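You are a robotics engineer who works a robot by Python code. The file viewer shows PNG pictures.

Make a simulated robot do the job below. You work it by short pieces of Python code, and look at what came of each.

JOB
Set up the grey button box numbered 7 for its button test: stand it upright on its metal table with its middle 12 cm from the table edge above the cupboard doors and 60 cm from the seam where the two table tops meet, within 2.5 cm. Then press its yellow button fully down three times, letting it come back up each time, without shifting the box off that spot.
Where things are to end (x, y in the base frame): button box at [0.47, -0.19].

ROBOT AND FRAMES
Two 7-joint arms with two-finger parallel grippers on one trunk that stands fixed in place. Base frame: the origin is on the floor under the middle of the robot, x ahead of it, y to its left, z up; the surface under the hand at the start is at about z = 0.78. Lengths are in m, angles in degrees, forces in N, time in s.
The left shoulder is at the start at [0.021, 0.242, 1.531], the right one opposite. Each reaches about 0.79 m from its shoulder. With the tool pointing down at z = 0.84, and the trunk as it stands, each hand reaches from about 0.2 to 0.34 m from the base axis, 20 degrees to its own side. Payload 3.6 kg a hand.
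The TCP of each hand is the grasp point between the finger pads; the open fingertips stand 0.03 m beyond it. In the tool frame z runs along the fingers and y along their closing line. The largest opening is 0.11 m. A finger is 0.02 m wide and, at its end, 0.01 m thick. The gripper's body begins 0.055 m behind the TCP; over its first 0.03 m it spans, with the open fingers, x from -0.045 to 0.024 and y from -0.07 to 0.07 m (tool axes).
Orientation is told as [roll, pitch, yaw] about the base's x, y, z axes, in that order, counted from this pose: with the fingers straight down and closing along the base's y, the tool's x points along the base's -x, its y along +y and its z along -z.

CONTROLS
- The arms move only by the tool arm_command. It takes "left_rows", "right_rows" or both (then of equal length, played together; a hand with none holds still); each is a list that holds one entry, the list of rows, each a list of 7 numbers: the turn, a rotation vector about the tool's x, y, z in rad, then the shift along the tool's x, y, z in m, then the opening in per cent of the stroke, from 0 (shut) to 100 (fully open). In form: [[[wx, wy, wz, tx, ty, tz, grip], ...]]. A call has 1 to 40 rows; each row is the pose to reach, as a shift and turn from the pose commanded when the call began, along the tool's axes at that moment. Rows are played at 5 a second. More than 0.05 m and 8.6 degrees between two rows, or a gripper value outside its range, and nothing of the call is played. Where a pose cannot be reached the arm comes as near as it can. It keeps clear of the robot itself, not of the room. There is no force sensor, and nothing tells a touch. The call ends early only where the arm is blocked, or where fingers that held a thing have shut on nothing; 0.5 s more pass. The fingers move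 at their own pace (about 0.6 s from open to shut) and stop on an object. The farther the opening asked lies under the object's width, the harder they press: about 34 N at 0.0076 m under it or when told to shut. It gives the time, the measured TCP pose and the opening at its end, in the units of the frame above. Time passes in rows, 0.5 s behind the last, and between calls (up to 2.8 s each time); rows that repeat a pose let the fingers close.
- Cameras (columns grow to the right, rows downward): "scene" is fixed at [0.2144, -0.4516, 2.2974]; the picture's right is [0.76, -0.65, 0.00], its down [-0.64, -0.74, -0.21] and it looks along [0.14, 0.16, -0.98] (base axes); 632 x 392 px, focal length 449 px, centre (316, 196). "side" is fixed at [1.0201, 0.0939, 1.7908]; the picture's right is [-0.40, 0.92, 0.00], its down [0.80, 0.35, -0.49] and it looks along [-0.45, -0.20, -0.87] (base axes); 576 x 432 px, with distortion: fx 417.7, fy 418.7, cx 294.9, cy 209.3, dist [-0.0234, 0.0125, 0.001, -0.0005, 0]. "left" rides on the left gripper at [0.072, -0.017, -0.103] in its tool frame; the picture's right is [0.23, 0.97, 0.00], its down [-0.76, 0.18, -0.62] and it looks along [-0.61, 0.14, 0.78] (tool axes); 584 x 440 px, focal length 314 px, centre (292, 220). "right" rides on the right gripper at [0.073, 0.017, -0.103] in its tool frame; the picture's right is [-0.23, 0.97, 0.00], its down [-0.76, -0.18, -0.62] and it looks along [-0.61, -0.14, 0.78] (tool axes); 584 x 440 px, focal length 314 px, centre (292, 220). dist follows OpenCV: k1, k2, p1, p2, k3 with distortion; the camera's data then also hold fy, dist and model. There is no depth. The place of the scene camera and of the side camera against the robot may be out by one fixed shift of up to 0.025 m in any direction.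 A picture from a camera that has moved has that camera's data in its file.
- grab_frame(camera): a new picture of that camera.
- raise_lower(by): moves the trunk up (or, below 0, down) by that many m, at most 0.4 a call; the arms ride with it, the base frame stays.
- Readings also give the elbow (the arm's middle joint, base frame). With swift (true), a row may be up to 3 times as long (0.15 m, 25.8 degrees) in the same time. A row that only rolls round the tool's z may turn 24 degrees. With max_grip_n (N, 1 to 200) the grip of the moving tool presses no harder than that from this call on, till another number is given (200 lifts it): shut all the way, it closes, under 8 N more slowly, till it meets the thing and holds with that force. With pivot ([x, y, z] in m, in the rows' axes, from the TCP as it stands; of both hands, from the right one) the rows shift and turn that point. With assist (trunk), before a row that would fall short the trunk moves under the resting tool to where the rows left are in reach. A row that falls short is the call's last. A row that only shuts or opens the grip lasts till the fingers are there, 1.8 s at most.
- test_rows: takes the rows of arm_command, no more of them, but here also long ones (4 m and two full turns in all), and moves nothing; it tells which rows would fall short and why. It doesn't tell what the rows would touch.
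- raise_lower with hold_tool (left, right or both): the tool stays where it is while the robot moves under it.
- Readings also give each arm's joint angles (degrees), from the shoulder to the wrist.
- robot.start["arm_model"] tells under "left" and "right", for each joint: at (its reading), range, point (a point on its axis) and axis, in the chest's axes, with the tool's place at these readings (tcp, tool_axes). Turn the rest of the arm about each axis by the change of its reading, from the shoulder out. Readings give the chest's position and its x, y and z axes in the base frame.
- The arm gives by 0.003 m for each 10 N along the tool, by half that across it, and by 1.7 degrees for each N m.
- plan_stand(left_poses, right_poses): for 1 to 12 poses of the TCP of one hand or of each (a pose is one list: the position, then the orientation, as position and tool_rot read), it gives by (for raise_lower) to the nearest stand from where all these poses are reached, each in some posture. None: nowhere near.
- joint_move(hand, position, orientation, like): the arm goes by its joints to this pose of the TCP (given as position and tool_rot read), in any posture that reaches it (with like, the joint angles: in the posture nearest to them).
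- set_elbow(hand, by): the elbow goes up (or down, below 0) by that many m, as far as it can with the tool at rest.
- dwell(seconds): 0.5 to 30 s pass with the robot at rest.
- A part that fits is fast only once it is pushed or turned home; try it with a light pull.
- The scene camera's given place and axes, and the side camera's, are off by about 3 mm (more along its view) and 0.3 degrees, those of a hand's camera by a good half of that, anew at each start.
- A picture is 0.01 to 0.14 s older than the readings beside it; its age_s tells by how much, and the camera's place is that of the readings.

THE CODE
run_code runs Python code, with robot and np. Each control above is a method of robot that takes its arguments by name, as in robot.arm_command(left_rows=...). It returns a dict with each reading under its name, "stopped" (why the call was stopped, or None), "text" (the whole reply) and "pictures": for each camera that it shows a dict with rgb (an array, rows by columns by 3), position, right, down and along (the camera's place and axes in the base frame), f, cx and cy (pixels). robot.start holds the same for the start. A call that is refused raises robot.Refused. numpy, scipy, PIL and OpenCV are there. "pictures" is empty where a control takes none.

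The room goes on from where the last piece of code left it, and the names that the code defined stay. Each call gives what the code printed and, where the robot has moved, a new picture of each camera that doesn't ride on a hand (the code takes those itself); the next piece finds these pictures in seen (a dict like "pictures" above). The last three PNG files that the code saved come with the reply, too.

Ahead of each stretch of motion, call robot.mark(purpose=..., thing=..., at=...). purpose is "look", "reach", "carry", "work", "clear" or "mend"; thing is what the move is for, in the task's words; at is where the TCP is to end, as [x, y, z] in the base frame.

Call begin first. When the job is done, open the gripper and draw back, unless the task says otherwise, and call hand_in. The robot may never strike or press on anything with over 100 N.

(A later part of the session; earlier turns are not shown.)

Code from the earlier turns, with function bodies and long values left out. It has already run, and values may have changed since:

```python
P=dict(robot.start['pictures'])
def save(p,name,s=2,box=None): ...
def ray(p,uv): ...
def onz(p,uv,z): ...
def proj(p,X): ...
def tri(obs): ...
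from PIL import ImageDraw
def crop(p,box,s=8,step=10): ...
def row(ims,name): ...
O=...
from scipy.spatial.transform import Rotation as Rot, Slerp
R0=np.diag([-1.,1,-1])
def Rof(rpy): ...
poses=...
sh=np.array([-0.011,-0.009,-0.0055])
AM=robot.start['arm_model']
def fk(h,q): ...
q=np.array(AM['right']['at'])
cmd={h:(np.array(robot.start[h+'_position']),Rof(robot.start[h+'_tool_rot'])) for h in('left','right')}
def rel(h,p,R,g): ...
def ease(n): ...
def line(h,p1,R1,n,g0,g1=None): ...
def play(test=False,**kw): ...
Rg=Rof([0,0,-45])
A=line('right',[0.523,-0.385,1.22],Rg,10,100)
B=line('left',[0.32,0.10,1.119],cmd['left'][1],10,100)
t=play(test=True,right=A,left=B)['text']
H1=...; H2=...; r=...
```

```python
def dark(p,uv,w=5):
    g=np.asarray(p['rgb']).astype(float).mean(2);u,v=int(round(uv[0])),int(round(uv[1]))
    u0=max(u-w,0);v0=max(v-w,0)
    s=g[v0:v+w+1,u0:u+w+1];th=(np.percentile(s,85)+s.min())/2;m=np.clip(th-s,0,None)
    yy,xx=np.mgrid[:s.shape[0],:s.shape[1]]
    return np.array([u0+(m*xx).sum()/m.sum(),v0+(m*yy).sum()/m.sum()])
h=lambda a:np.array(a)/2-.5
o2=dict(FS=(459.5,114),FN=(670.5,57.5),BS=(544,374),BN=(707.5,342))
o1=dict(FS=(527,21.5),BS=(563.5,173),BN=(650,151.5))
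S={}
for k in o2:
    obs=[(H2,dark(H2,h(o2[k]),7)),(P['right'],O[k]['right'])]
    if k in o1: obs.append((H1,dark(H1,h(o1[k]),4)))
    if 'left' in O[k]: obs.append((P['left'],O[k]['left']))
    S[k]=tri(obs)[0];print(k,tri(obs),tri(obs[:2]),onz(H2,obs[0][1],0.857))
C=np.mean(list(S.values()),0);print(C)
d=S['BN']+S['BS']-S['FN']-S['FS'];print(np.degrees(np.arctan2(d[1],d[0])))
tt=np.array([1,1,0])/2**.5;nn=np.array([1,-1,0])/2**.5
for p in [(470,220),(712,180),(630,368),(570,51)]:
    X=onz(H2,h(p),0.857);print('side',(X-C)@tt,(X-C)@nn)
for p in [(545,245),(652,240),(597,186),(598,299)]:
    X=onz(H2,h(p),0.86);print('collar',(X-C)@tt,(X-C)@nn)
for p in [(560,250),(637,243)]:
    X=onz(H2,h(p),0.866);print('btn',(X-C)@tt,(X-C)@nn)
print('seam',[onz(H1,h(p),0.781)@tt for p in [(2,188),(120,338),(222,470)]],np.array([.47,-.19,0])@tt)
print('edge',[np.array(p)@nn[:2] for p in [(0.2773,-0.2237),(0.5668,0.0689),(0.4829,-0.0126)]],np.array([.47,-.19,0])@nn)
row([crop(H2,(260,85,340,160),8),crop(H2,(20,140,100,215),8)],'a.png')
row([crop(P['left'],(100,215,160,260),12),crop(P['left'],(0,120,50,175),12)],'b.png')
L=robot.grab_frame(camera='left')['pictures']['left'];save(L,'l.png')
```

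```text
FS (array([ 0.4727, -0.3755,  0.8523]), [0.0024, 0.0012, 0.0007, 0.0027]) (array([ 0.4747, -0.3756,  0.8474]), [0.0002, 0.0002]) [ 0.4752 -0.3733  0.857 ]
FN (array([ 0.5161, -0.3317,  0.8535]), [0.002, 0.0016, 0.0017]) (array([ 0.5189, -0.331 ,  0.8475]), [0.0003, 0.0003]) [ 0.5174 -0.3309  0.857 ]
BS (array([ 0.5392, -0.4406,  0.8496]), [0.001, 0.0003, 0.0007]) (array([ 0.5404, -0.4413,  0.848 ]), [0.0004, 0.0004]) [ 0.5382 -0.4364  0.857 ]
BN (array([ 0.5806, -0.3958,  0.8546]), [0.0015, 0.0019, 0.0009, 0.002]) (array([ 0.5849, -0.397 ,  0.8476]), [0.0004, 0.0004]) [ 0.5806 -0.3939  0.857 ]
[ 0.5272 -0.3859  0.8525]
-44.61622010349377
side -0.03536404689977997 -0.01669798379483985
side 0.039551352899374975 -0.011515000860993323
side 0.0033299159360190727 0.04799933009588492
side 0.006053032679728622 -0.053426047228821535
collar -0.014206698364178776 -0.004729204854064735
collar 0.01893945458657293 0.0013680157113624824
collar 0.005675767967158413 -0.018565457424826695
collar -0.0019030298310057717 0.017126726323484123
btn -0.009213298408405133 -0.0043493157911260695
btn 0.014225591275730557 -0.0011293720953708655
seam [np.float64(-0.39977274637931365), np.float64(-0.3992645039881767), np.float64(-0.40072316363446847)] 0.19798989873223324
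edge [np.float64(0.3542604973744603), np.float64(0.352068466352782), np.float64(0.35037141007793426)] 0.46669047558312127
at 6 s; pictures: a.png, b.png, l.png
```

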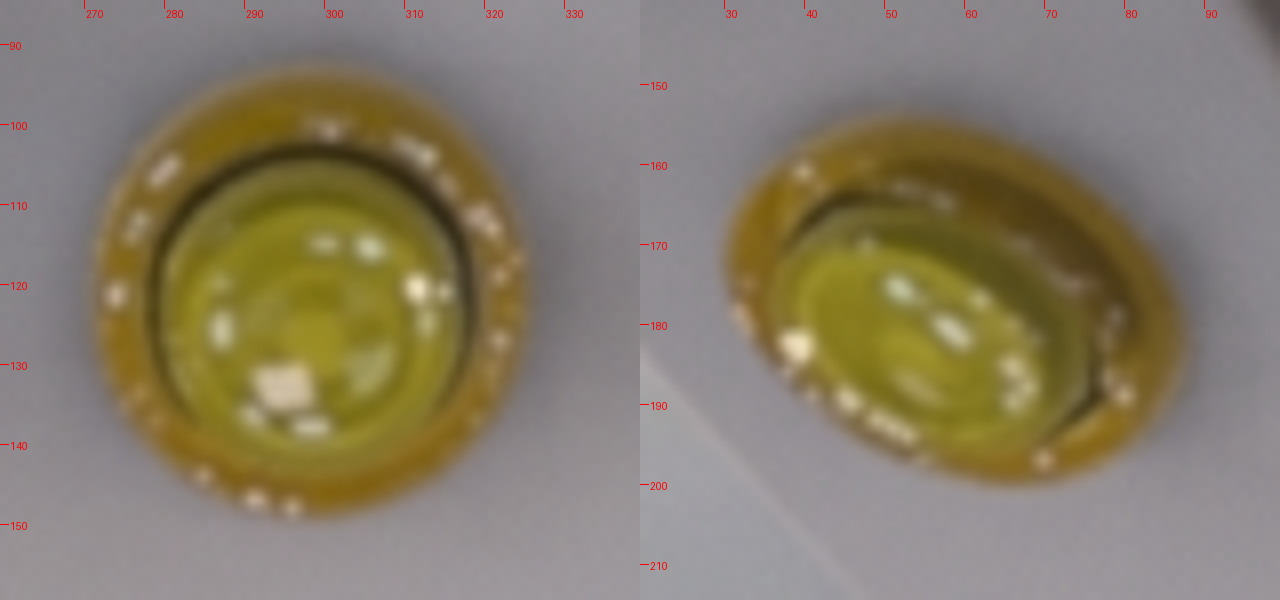

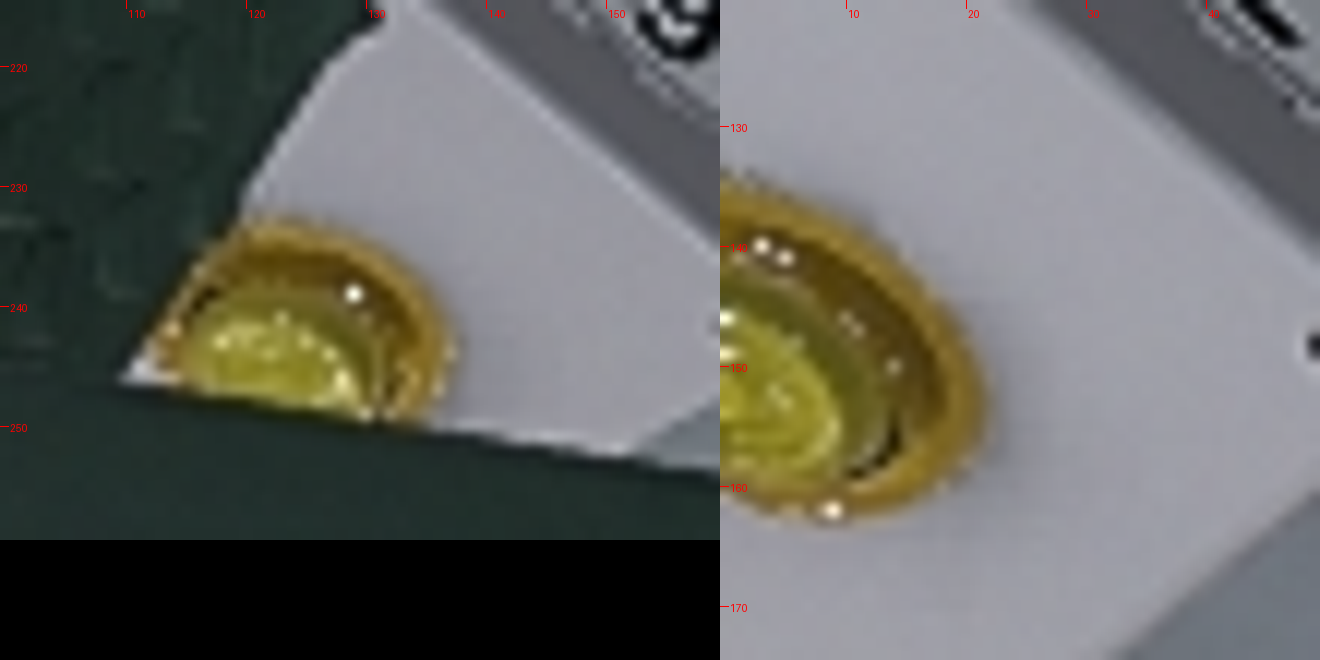

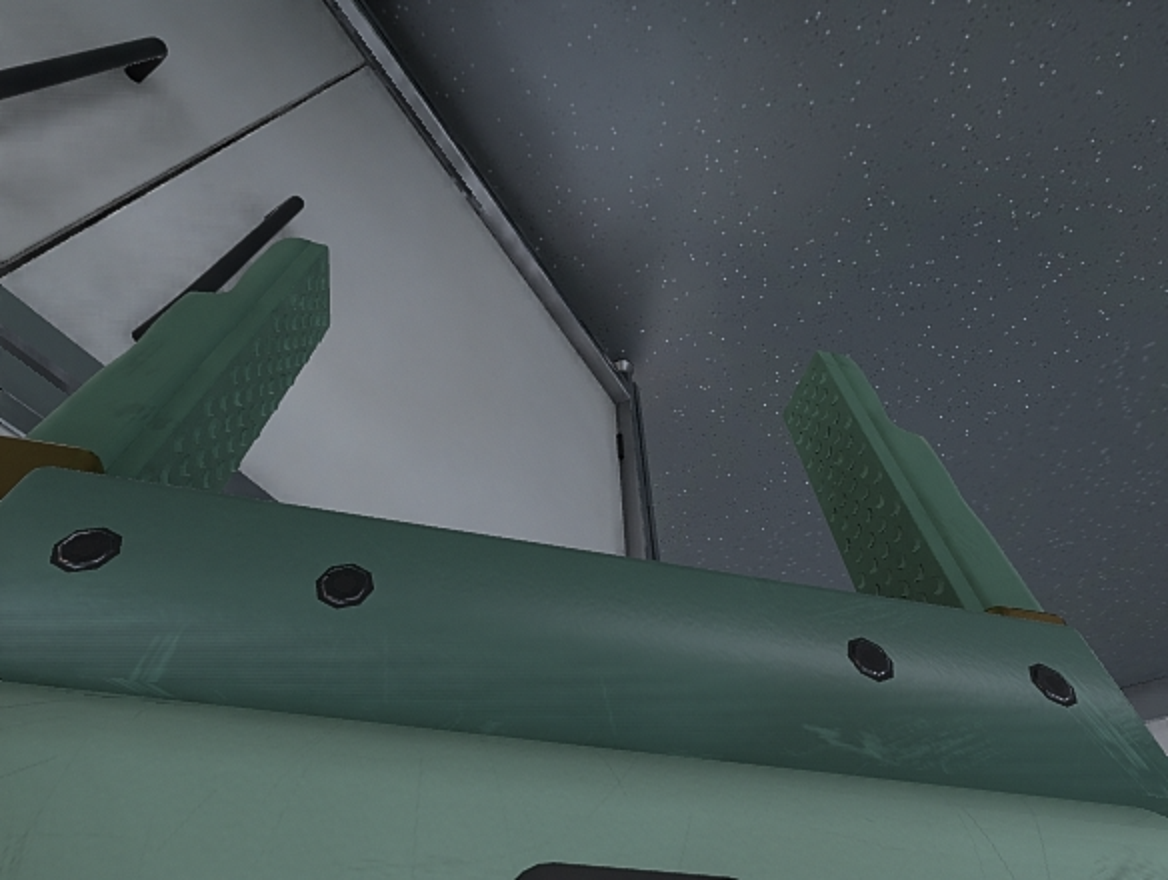

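```python
from scipy.optimize import least_squares
cur=(np.array(r['right_position']),Rof(r['right_tool_rot']))
for x in(.01,-.01):
    for y in(.055,-.055): print(x,y,(proj(H2,cur[0]+cur[1]@[x,y,.03])+.5)*2)
OBS=[]
for k,o in O.items():
    if k in('btn','corner'):continue
    for c,uv in o.items(): OBS.append((k,c,P[c],np.array(uv)))
for k in o2: OBS.append((k,'right',H2,dark(H2,h(o2[k]),7)))
for k in o1: OBS.append((k,'right',H1,dark(H1,h(o1[k]),4)))
OBS+=[('screwseam','right',H1,h((135.5,332.5))),('screwseam2','right',H1,h((98.5,341)))]
s25=lambda a:np.array(a)/2.5-.5
more={'8FN':[('right',P['right'],h((464,305))),('right',H1,h((355,73))),('right',H2,h((114.5,210))),('side',P['side'],s25((517,328))),('scene',P['scene'],s25((896,634)))],
'8FS':[('right',P['right'],h((375,257.5))),('right',H1,h((269,97.5))),('side',P['side'],s25((503,290))),('scene',P['scene'],s25((894,684)))],
'8BN':[('right',P['right'],h((411,400.5))),('right',H1,h((410.5,212))),('side',P['side'],s25((438,351))),('scene',P['scene'],s25((969,639)))],
'8BS':[('right',H1,h((334,231))),('right',H2,h((136,457.5))),('side',P['side'],s25((426,312))),('scene',P['scene'],s25((968,689)))],
'6BS':[('right',H1,h((835,107.5))),('right',H2,h((1077,271))),('side',P['side'],s25((510,576))),('scene',P['scene'],s25((978,412)))],
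'6BN':[('right',H1,h((932.5,83))),('side',P['side'],s25((528,629))),('scene',P['scene'],s25((980,366)))],
'6FN':[('left',P['left'],h((323,485))),('side',P['side'],s25((618,598))),('scene',P['scene'],s25((910,362)))],
'6FS':[('right',P['right'],h((799,483))),('side',P['side'],s25((599,546))),('scene',P['scene'],s25((907,407)))]}
for k,v in more.items():
    for c,p,uv in v: OBS.append((k,c,p,dark(p,uv,7 if p is H2 else (3 if c in('left','right') else 2))))
cams=['scene','side','left','right']
def corr(p,e):
    M=np.array([p['right'],p['down'],p['along']]).T
    M2=M@Rot.from_rotvec(e[3:]).as_matrix();q=dict(p)
    q['position']=p['position']+M@e[:3];q['right'],q['down'],q['along']=M2.T;return q
def BA(OBS):
    keys=sorted({o[0] for o in OBS})
    X0=np.array([tri([(p,uv) for k,c,p,uv in OBS if k==kk])[0] for kk in keys])
    def res(x):
        E=x[:24].reshape(4,6);X=x[24:].reshape(-1,3);out=[]
        for k,c,p,uv in OBS: out+=list((proj(corr(p,E[cams.index(c)]),X[keys.index(k)])-uv)/0.5)
        for i,c in enumerate(cams): out+=list(E[i,:3]/(0.012 if i<2 else 0.0018))+list(E[i,3:]/np.radians(0.3 if i<2 else 0.18))
        return np.array(out)
    s=least_squares(res,np.r_[np.zeros(24),X0.ravel()],loss='soft_l1',x_scale=0.01)
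    return dict(zip(cams,s.x[:24].reshape(4,6))),dict(zip(keys,s.x[24:].reshape(-1,3))),s
E,X,s=BA(OBS);print(np.sqrt(np.mean(s.fun**2)))
for k in E:print(k,E[k])
for k in X:print(k,X[k])
C=np.mean([X[k] for k in o2],0);print(C)
```

```text
0.01 0.055 [823.2479 236.0251]
0.01 -0.055 [351.7172 339.6057]
-0.01 0.055 [823.0921 317.9416]
-0.01 -0.055 [386.7425 405.9957]
0.4718188157937363
scene [ 0.0038  0.0126 -0.0066 -0.0001  0.0001  0.0001]
side [-0.0028 -0.0085  0.0071 -0.0046  0.0029 -0.0006]
left [ 0.0009  0.0007  0.0026 -0.0015  0.0027  0.0009]
right [-0.0011 -0.0006 -0.0025 -0.0044  0.0035  0.0022]
6BN [ 0.717  -0.2627  0.8516]
6BS [ 0.6729 -0.3077  0.8527]
6FN [ 0.651  -0.1979  0.8528]
6FS [ 0.6068 -0.2419  0.8532]
8BN [ 0.4567 -0.5248  0.8516]
8BS [ 0.4124 -0.5697  0.8501]
8FN [ 0.3912 -0.4591  0.8505]
8FS [ 0.3469 -0.5034  0.8512]
BN [ 0.5832 -0.3955  0.8523]
BS [ 0.5394 -0.44    0.8517]
FN [ 0.5177 -0.3303  0.8522]
FS [ 0.4738 -0.3745  0.8514]
screw1 [ 0.2613 -0.2644  0.7846]
screw2 [0.5433 0.0189 0.7833]
screw3 [0.8319 0.2645 0.7861]
screwseam [ 0.2697 -0.8067  0.7818]
screwseam2 [ 0.2398 -0.837   0.7809]
screwseam3 [ 0.5384 -1.0762  0.7804]
screwseam4 [ 0.5084 -1.1075  0.7792]
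[ 0.5285 -0.3851  0.8519]
at 6 s; pictures: none, as the robot has not moved
```

```python
cmd['right']=(np.array([0.523,-0.385,0.95]),Rg);cmd['left']=(np.array([0.32,0.10,0.849]),cmd['left'][1])
G=np.array([0.5285,-0.386,0.832])
A=line('right',G,Rg,8,100)
robot.mark(purpose='reach',thing='grey button box numbered 7',at=G.tolist())
r=play(right=A);print(r['text'])
H3=robot.grab_frame(camera='right')['pictures']['right'];save(H3,'h3.png');r3=r
if not r['stopped'] and np.linalg.norm(np.array(r['right_position'])-G)<0.005:
    r=play(right=[(G,Rg,0)],max_grip_n=30);print(r['text']);r4=r
    H4=robot.grab_frame(camera='right')['pictures']['right'];save(H4,'h4.png')
```

```text
clock: 8.3
left_position: [0.3212, 0.1008, 0.8505]
left_tool_rot: [-0.1, 0.0, 0.0]
left_width: 0.1098
left_joint angles: [31.7, 26.8, -62.0, 114.8, 81.7, -127.0, 112.6]
left_elbow: [0.1931, 0.3576, 1.007]
right_position: [0.5284, -0.3865, 0.8328]
right_tool_rot: [-0.4, 0.1, -44.9]
right_width: 0.1101
right_joint angles: [51.7, 38.9, -53.1, 58.7, 87.2, -94.1, 85.3]
right_elbow: [0.2516, -0.4197, 1.0977]
right joints allow a turn about the tool's z of: [80.0, -250.0]
trunk travel left (down, up): [-0.374, 0.389]
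chest position: [0.0337, 0.0008, 1.2607]
chest axes: [[0.996, 0.0, -0.0898], [0.0, 1.0, 0.0001], [0.0898, -0.0001, 0.996]]
clock: 9.9
left_position: [0.3212, 0.1008, 0.8505]
left_tool_rot: [-0.1, 0.0, 0.0]
left_width: 0.1098
left_joint angles: [31.7, 26.8, -62.0, 114.8, 81.7, -127.0, 112.5]
left_elbow: [0.1931, 0.3576, 1.007]
right_position: [0.5283, -0.3864, 0.8322]
right_tool_rot: [0.1, 0.1, -44.9]
right_width: 0.0798
right_joint angles: [51.6, 39.1, -53.0, 58.9, 87.3, -94.0, 85.2]
right_elbow: [0.2495, -0.4201, 1.0965]
right joints allow a turn about the tool's z of: [80.0, -250.0]
trunk travel left (down, up): [-0.374, 0.389]
chest position: [0.0336, 0.0007, 1.2607]
chest axes: [[0.996, 0.0001, -0.0896], [-0.0001, 1.0, 0.0001], [0.0896, -0.0001, 0.996]]
at 10 s; pictures: scene, side, h3.png, h4.png
```

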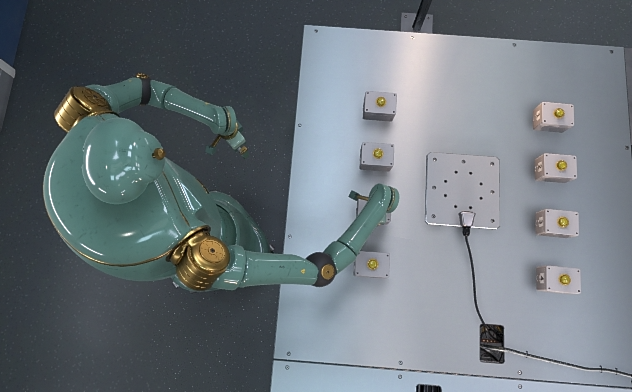

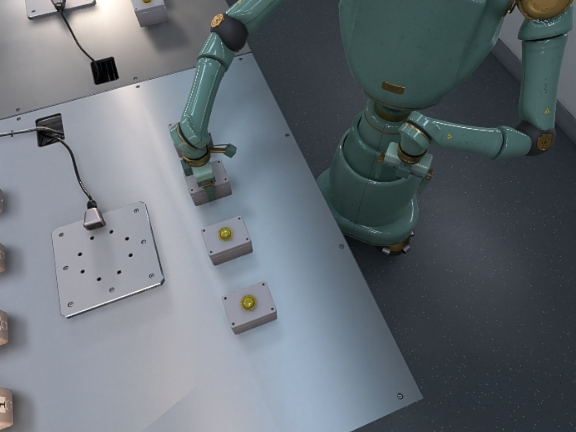

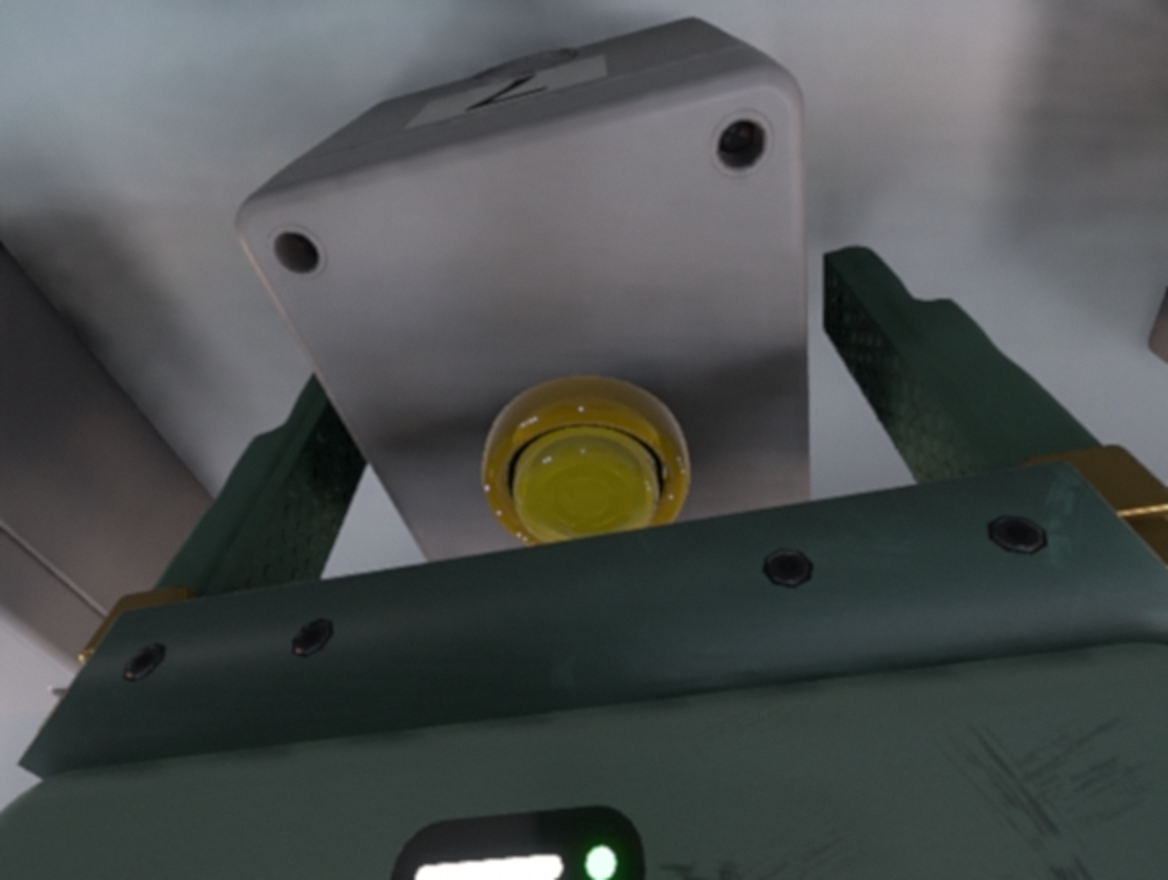

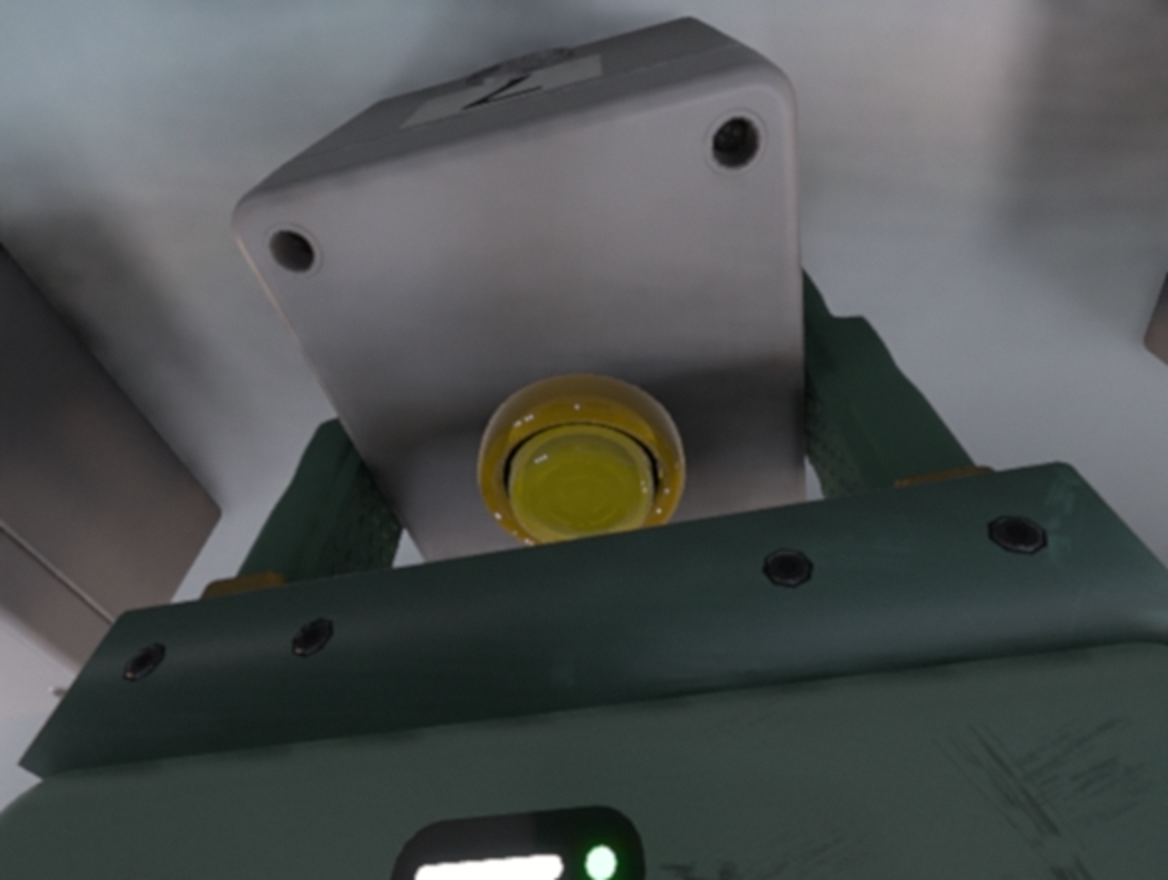

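```python
D=np.array([0.473,-0.191,0.8315])
n=17;A=[]
ss=lambda x:(lambda y:y*y*(3-2*y))(np.clip(x,0,1))
for i in range(1,n+1):
    u=i/n
    p=G+(D-G)*ss((u-0.10)/0.72)
    p[2]+=0.04*ss(u/0.3)*ss((1-u)/0.38)
    A.append((p,Rg,0))
t=play(test=True,right=A)['text'];print(t)
if 'short' not in t:
    robot.mark(purpose='carry',thing='grey button box numbered 7',at=D.tolist())
    r=play(right=A);print(r['text']);r5=r
    H5=robot.grab_frame(camera='right')['pictures']['right'];save(H5,'h5.png')
```

```text
every row is in reach
clock: 13.8
left_position: [0.3213, 0.1009, 0.8503]
left_tool_rot: [-0.1, 0.0, 0.0]
left_width: 0.1098
left_joint angles: [31.7, 26.8, -62.0, 114.8, 81.7, -127.0, 112.5]
left_elbow: [0.1931, 0.3576, 1.007]
right_position: [0.4728, -0.1911, 0.833]
right_tool_rot: [0.0, 0.1, -44.9]
right_width: 0.0798
right_joint angles: [48.7, 30.6, -63.0, 84.1, 84.0, -103.2, 122.5]
right_elbow: [0.2561, -0.3787, 1.0654]
right joints allow a turn about the tool's z of: [50.0, -290.0]
trunk travel left (down, up): [-0.374, 0.389]
chest position: [0.0338, 0.0008, 1.2607]
chest axes: [[0.996, 0.0, -0.0898], [0.0, 1.0, 0.0001], [0.0898, -0.0001, 0.996]]
at 14 s; pictures: scene, side, h5.png
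```

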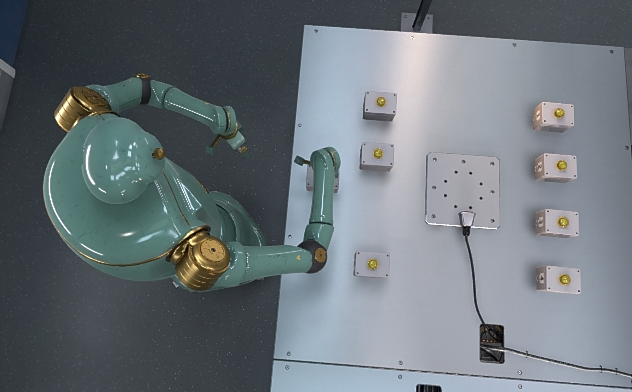

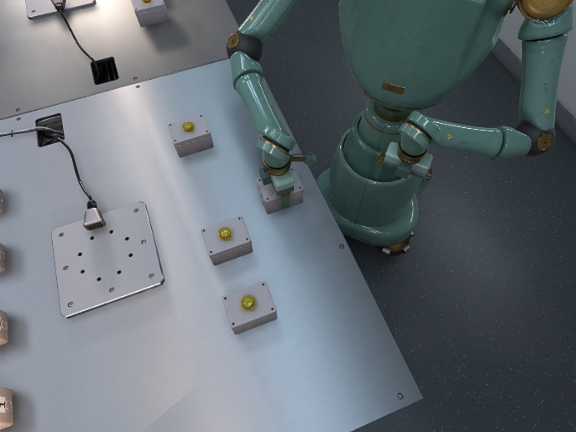

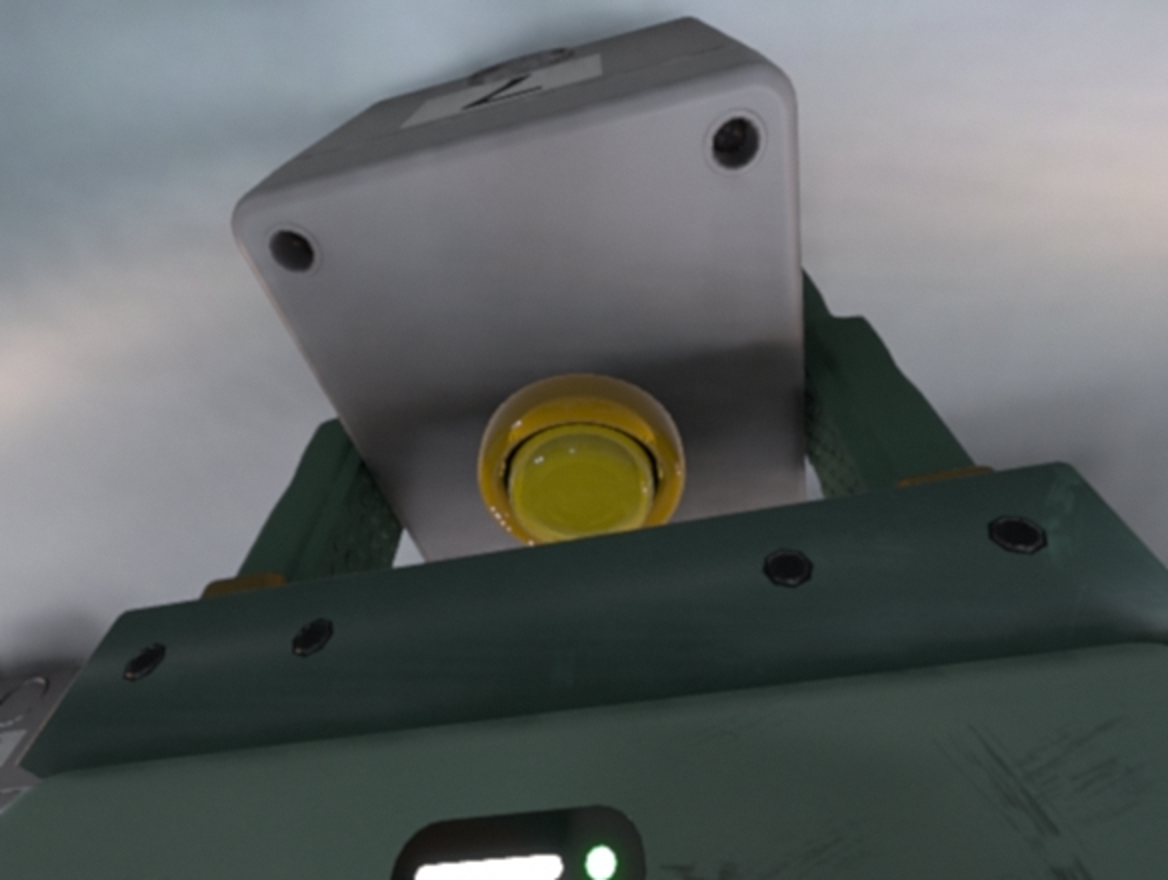

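```python
OBS2=OBS+[('FS','right',H3,dark(H3,h((297,252)),15)),('FN','right',H3,dark(H3,h((741,144)),15))]
print(OBS2[-2][3],OBS2[-1][3])
OBS2[-2]=('FS','right',H3,h((296.5,252)))
E,X,s=BA(OBS2);print(np.sqrt(np.mean(s.fun**2)),E['right'])
C=np.mean([X[k] for k in o2],0);print(C,[X[k] for k in o2])
cr=lambda p,c='right':corr(p,E[c])
print('top',tri([(cr(H2),(299,126.5)),(cr(H3),h((586,492))),(cr(P['right']),(306,225)),(cr(P['side'],'side'),(204.6,173.3))]))
C8=np.mean([X['8'+k] for k in o2],0);C6=np.mean([X['6'+k] for k in o2],0)
def over(p,box,s,c,rings):
    im=crop(p,box,s,20);d=ImageDraw.Draw(im)
    for rad,z,col in rings:
        for a in np.linspace(0,2*np.pi,48):
            u=(proj(p,c+[rad*np.cos(a),rad*np.sin(a),z])-box[:2]+.5)*s
            d.ellipse([u[0]-1,u[1]-1,u[0]+1,u[1]+1],fill=col)
    return im
rings=[(0.0175,0.0,'red'),(0.0125,0.007,'blue'),(0.010,0.014,'white'),(0,0.014,'white')]
row([over(cr(H3),(230,175,355,280),6,C,rings),over(cr(H2),(20,140,100,215),8,C8,rings)],'a.png')
row([over(cr(P['left'],'left'),(100,215,160,260),12,C6,rings),over(cr(H2),(260,85,340,160),8,C,rings)],'b.png')
```

```text
[149.3531 125.398 ] [370.3682  71.3414]
0.6990991339130059 [-0.0009  0.0003 -0.0016 -0.0021  0.0022  0.001 ]
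[ 0.5281 -0.3855  0.8522] [array([ 0.473 , -0.375 ,  0.8521]), array([ 0.5171, -0.3306,  0.8521]), array([ 0.5393, -0.4403,  0.852 ]), array([ 0.5829, -0.396 ,  0.8527])]
top (array([ 0.5282, -0.3851,  0.863 ]), [0.0008, 0.0013, 0.0008, 0.0004])
at 14 s; pictures: a.png, b.png
```

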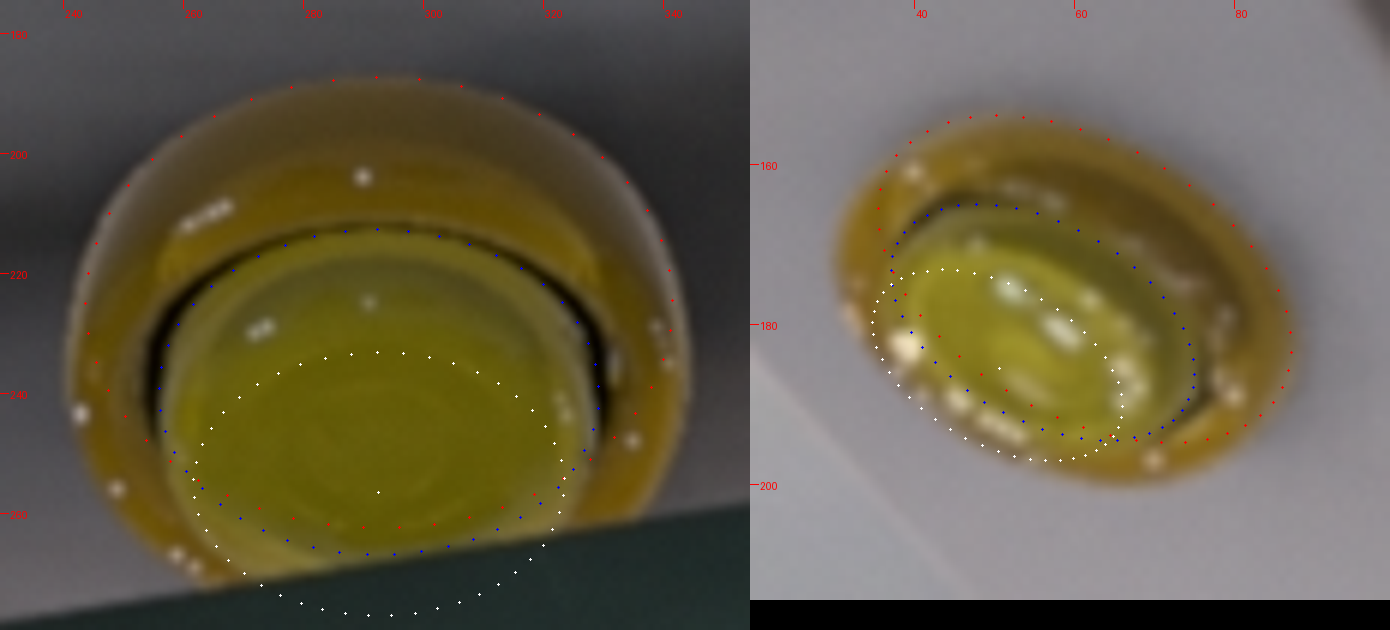

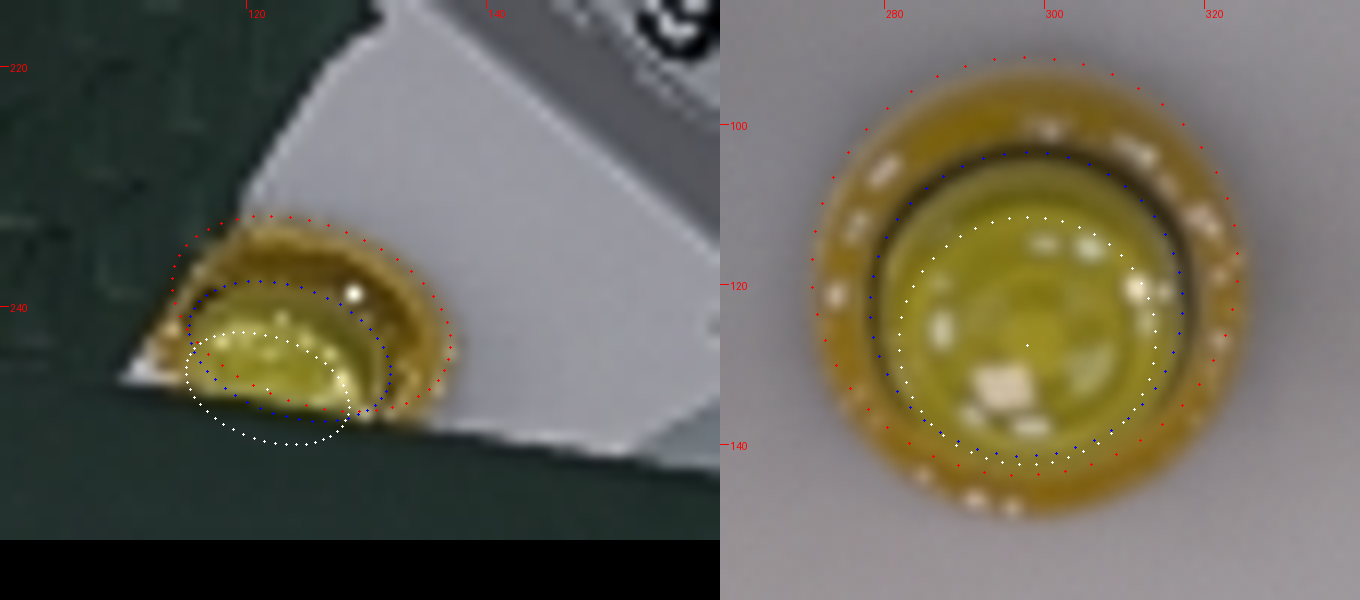

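```python
U=np.array([0.473,-0.191,0.912])
robot.mark(purpose='clear',thing='grey button box numbered 7',at=U.tolist())
A=[(D,Rg,100)]+line('right',U,Rg,6,100)
r=play(right=A);print(r['text']);r6=r
H6=robot.grab_frame(camera='right')['pictures']['right'];save(H6,'h6.png')
if not r['stopped'] and r['right_position'][2]>0.906:
    robot.mark(purpose='reach',thing='yellow button of box 7',at=U.tolist())
    r=play(right=[(U,Rg,0)]);print(r['text']);r7=r
    g=robot.grab_frame(camera='right');H7=g['pictures']['right'];save(H7,'h7.png');print(g['text'])
```

```text
clock: 16.1
left_position: [0.3212, 0.1009, 0.8503]
left_tool_rot: [-0.1, 0.0, 0.0]
left_width: 0.1098
left_joint angles: [31.7, 26.8, -62.0, 114.7, 81.7, -127.0, 112.5]
left_elbow: [0.1931, 0.3576, 1.007]
right_position: [0.4713, -0.1893, 0.9124]
right_tool_rot: [0.0, 0.1, -44.9]
right_width: 0.11
right_joint angles: [56.2, 34.7, -63.3, 93.9, 97.3, -115.0, 133.7]
right_elbow: [0.2726, -0.3981, 1.0983]
right joints allow a turn about the tool's z of: [40.0, -300.0]
trunk travel left (down, up): [-0.374, 0.389]
chest position: [0.0337, 0.0008, 1.2607]
chest axes: [[0.996, 0.0, -0.0897], [0.0, 1.0, 0.0001], [0.0897, -0.0001, 0.996]]
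clock: 18.9
left_position: [0.3212, 0.1008, 0.8503]
left_tool_rot: [-0.1, 0.0, 0.0]
left_width: 0.1098
left_joint angles: [31.7, 26.8, -62.0, 114.8, 81.7, -127.0, 112.5]
left_elbow: [0.1931, 0.3576, 1.007]
right_position: [0.475, -0.1898, 0.9115]
right_tool_rot: [-0.3, 0.2, -44.9]
right_width: 0.0
right_joint angles: [56.3, 34.5, -63.4, 93.5, 97.5, -115.0, 133.5]
right_elbow: [0.2723, -0.3965, 1.0985]
right joints allow a turn about the tool's z of: [40.0, -300.0]
trunk travel left (down, up): [-0.374, 0.389]
chest position: [0.0337, 0.0008, 1.2607]
chest axes: [[0.996, 0.0, -0.0898], [0.0, 1.0, 0.0001], [0.0898, -0.0001, 0.996]]
taken
at 19 s; pictures: scene, side, h6.png, h7.png
```

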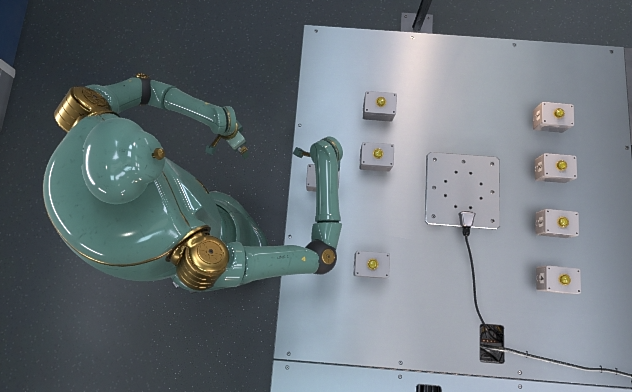

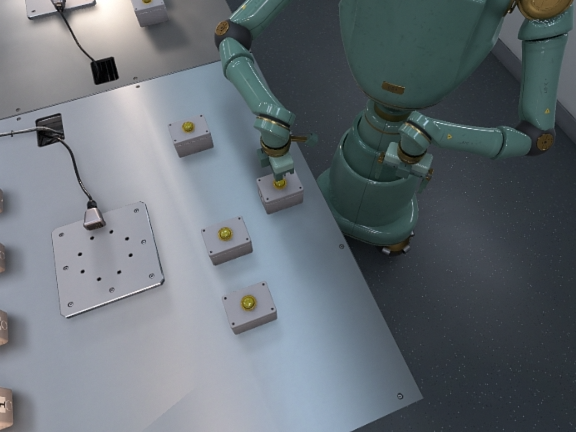

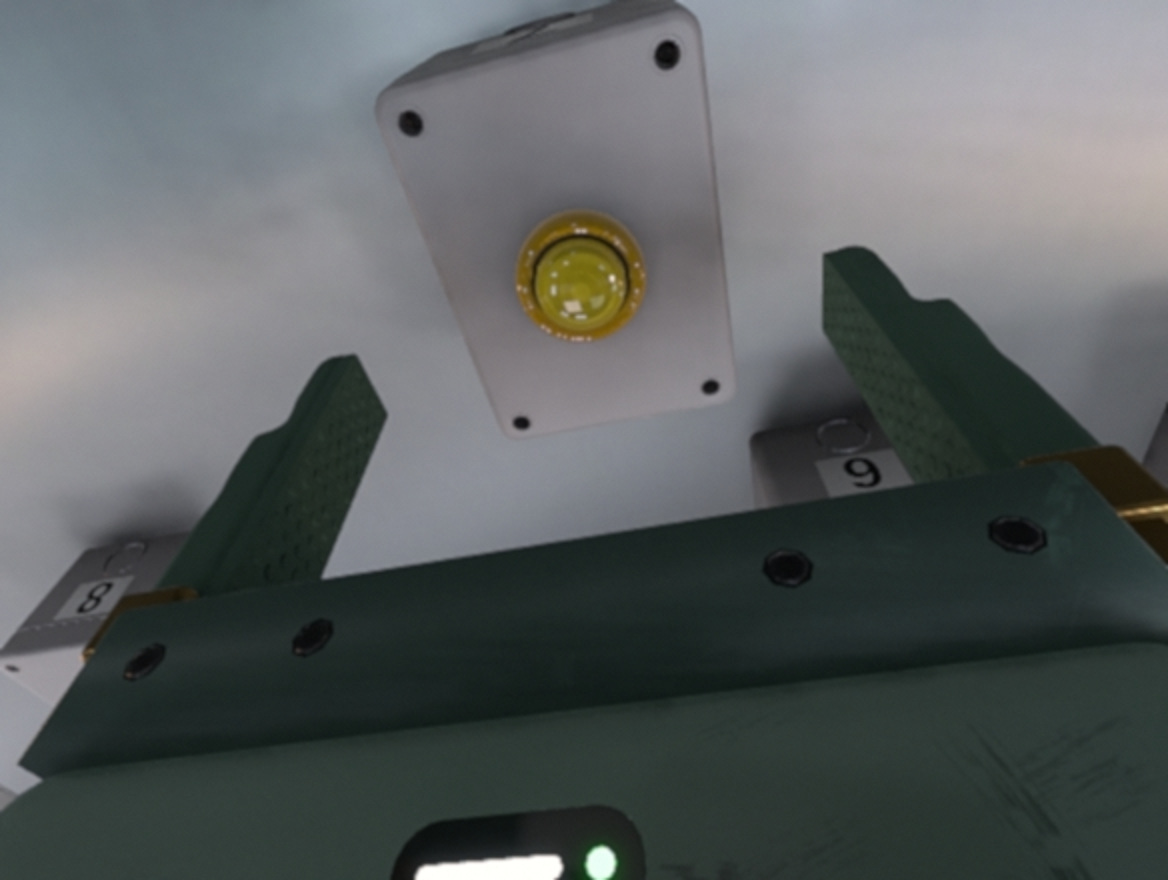

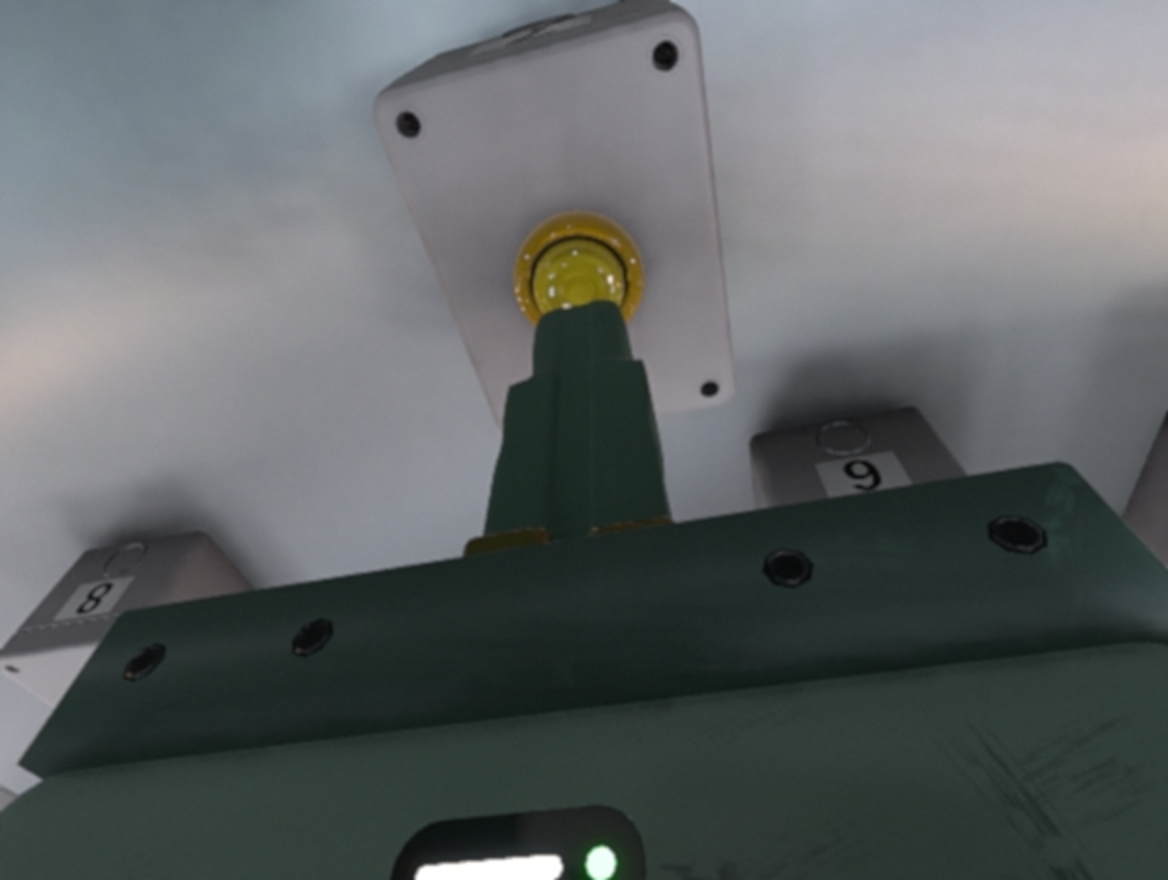

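```python
p0,Rc=np.array(r7['right_position']),Rof(r7['right_tool_rot'])
TC=dict(position=Rc.T@(H7['position']-p0),right=Rc.T@H7['right'],down=Rc.T@H7['down'],along=Rc.T@H7['along'],f=H7['f'],cx=H7['cx'],cy=H7['cy'])
print(TC);TC=cr(TC)
tp=[h((823.5,255)),h((823.5,327)),h((354,355)),h((386.5,415))]
def f(x):
    xc,w,y,z=x
    return np.concatenate([proj(TC,[xc+a*w,y+b*.055,z])-uv for (a,b),uv in zip([(1,1),(-1,1),(1,-1),(-1,-1)],tp)])
s=least_squares(f,[0,.008,0,.03]);print('tip',s.x,s.fun);tip=s.x
a=(np.linalg.norm(X['FS']-X['BS'])+np.linalg.norm(X['FN']-X['BN']))/4;b=(np.linalg.norm(X['FS']-X['FN'])+np.linalg.norm(X['BS']-X['BN']))/4;print(a,b)
M=dict(FS=[a,-b,0],FN=[a,b,0],BS=[-a,-b,0],BN=[-a,b,0])
def boxpose(H,g,w=9):
    uv={k:dark(H,h(v),w) for k,v in g.items()}
    def f(x):
        R=Rot.from_rotvec(x[3:]).as_matrix()
        return np.concatenate([(proj(TC,x[:3]+R@M[k])-uv[k])/0.3 for k in uv]+[x[3:5]/0.003])
    s=least_squares(f,[0,0,.06,0,0,0]);return s.x,np.abs(s.fun).max()
print(boxpose(H6,dict(FS=(410,124),FN=(667,55),BS=(521,423),BN=(710,387))))
print(boxpose(H7,dict(FS=(408,124),FN=(665,55),BN=(709,389))))
print(boxpose(H5,dict(FS=(292,250),FN=(735,142)),15))
row([crop(H7,(240,95,340,215),7),crop(H6,(395,110,480,200),7)],'a.png')
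row([crop(seen['side'],(245,135,320,220),10),crop(H6,(120,165,205,255),7)],'b.png')
```

```text
{'position': array([ 0.0718,  0.0157, -0.1044]), 'right': array([-0.2271,  0.9738,  0.    ]), 'down': array([-0.763 , -0.1779, -0.6214]), 'along': array([-0.6053, -0.1413,  0.7834]), 'f': 314.1, 'cx': 292.0, 'cy': 220.0}
tip [ 0.0001  0.0091 -0.0015  0.0254] [ 0.0931 -0.1649 -0.0721  0.3362  0.2142  0.0912 -0.2612 -0.2722]
0.04648027060078674 0.03119228051768189
(array([ 0.002 , -0.0022,  0.0607,  0.    , -0.0006, -0.001 ]), np.float64(0.399770710535563))
(array([ 0.002 , -0.0026,  0.0599, -0.0005, -0.0014, -0.0013]), np.float64(0.5916170506829607))
(array([ 0.0019, -0.0018, -0.0188, -0.    ,  0.    , -0.0004]), np.float64(4.7369515717340014e-14))
at 19 s; pictures: a.png, b.png
```

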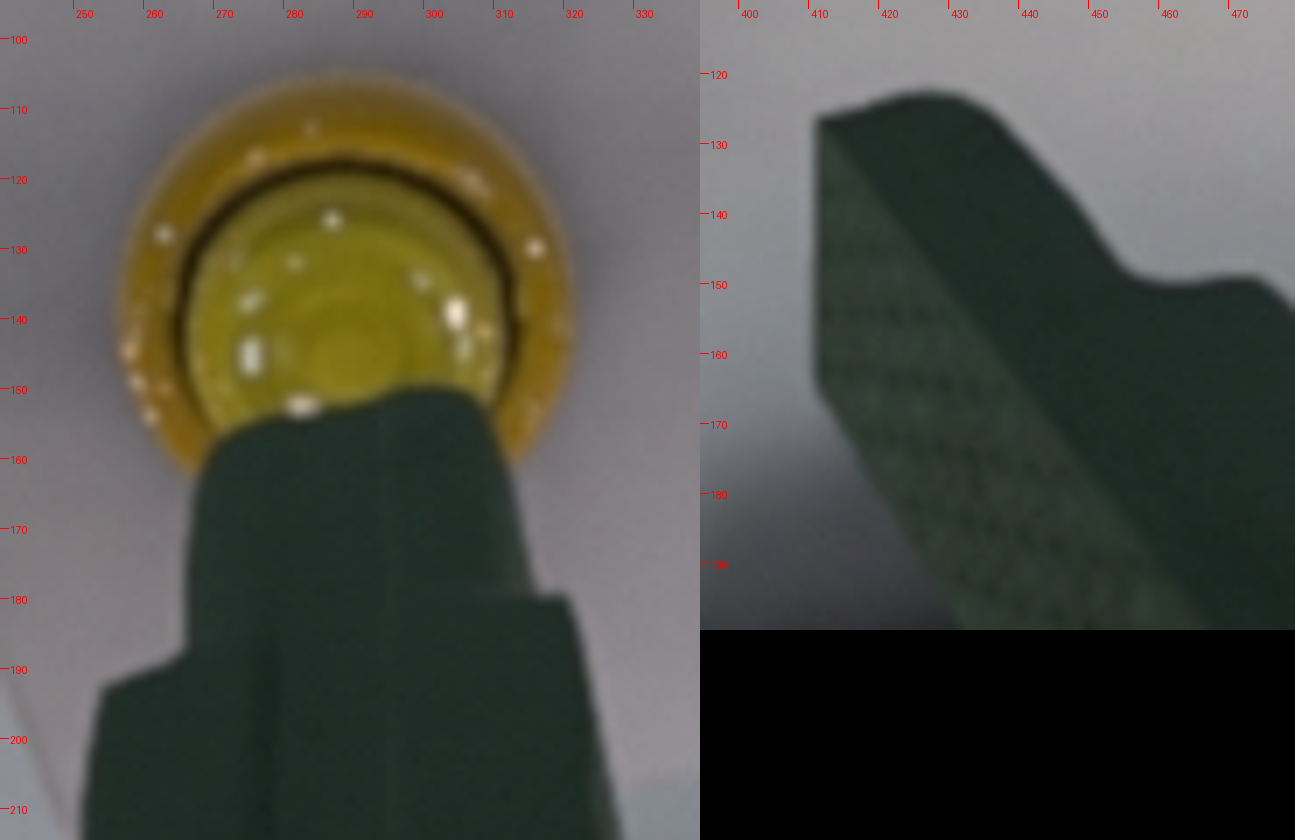

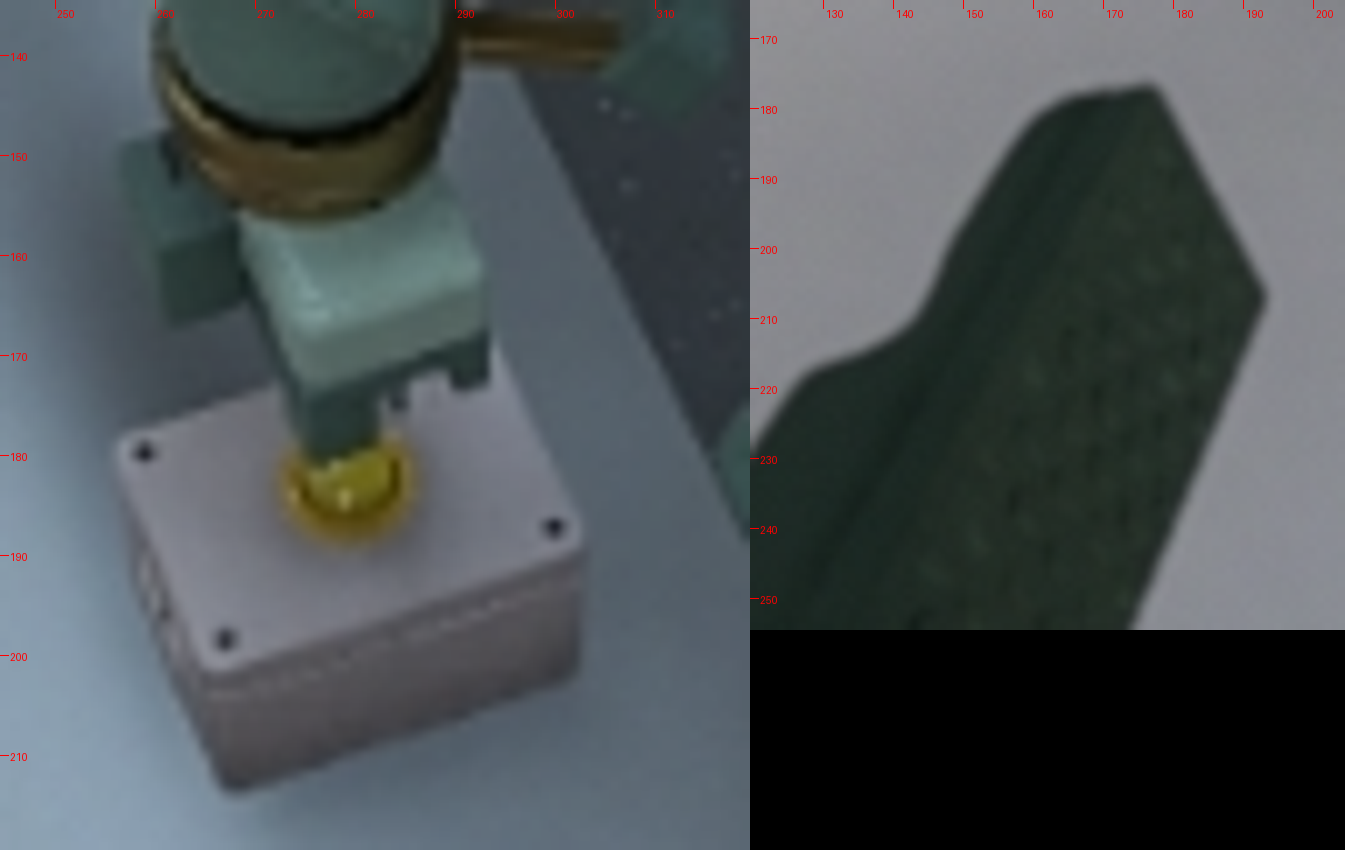

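```python
B=U+Rg@np.array([0.0018,-0.0007,0])
at=lambda z:np.array([B[0],B[1],z])
robot.mark(purpose='work',thing='yellow button of box 7 (press 1)',at=at(0.880).tolist())
r=play(right=[(at(z),Rg,0) for z in (0.906,0.898,0.892,0.887,0.883,0.880)]);print(r['stopped'],r['right_position'],r['right_tool_rot'],r['right_width'])
H8=robot.grab_frame(camera='right')['pictures']['right'];save(H8,'h8.png')
def bp(H,z,keys=('FS','FN')):
    g={k:(proj(TC,np.array([0.0002,-0.0018,z])+M[k])+.5)*2 for k in keys}
    g={k:(dark(H,h(v),14)+.5)*2 for k,v in g.items()}
    return boxpose(H,g,11)
print(bp(H8,0.034),bp(H8,0.034,('FS','FN','BN')))
sd=robot.grab_frame(camera='side')['pictures']['side']
row([crop(H8,(240,100,340,220),7),crop(sd,(245,135,320,220),10)],'a.png')
```

```text
None [0.4729, -0.1898, 0.8883] [0.2, 0.0, -44.7] 0.0
(array([-0.0002, -0.0027,  0.0379,  0.    ,  0.    , -0.0005]), np.float64(7.579122514774402e-13)) (array([-0.0002, -0.0027,  0.0381,  0.0003,  0.0009, -0.0007]), np.float64(0.28927853804375664))
at 20 s; pictures: scene, side, h8.png, a.png
```

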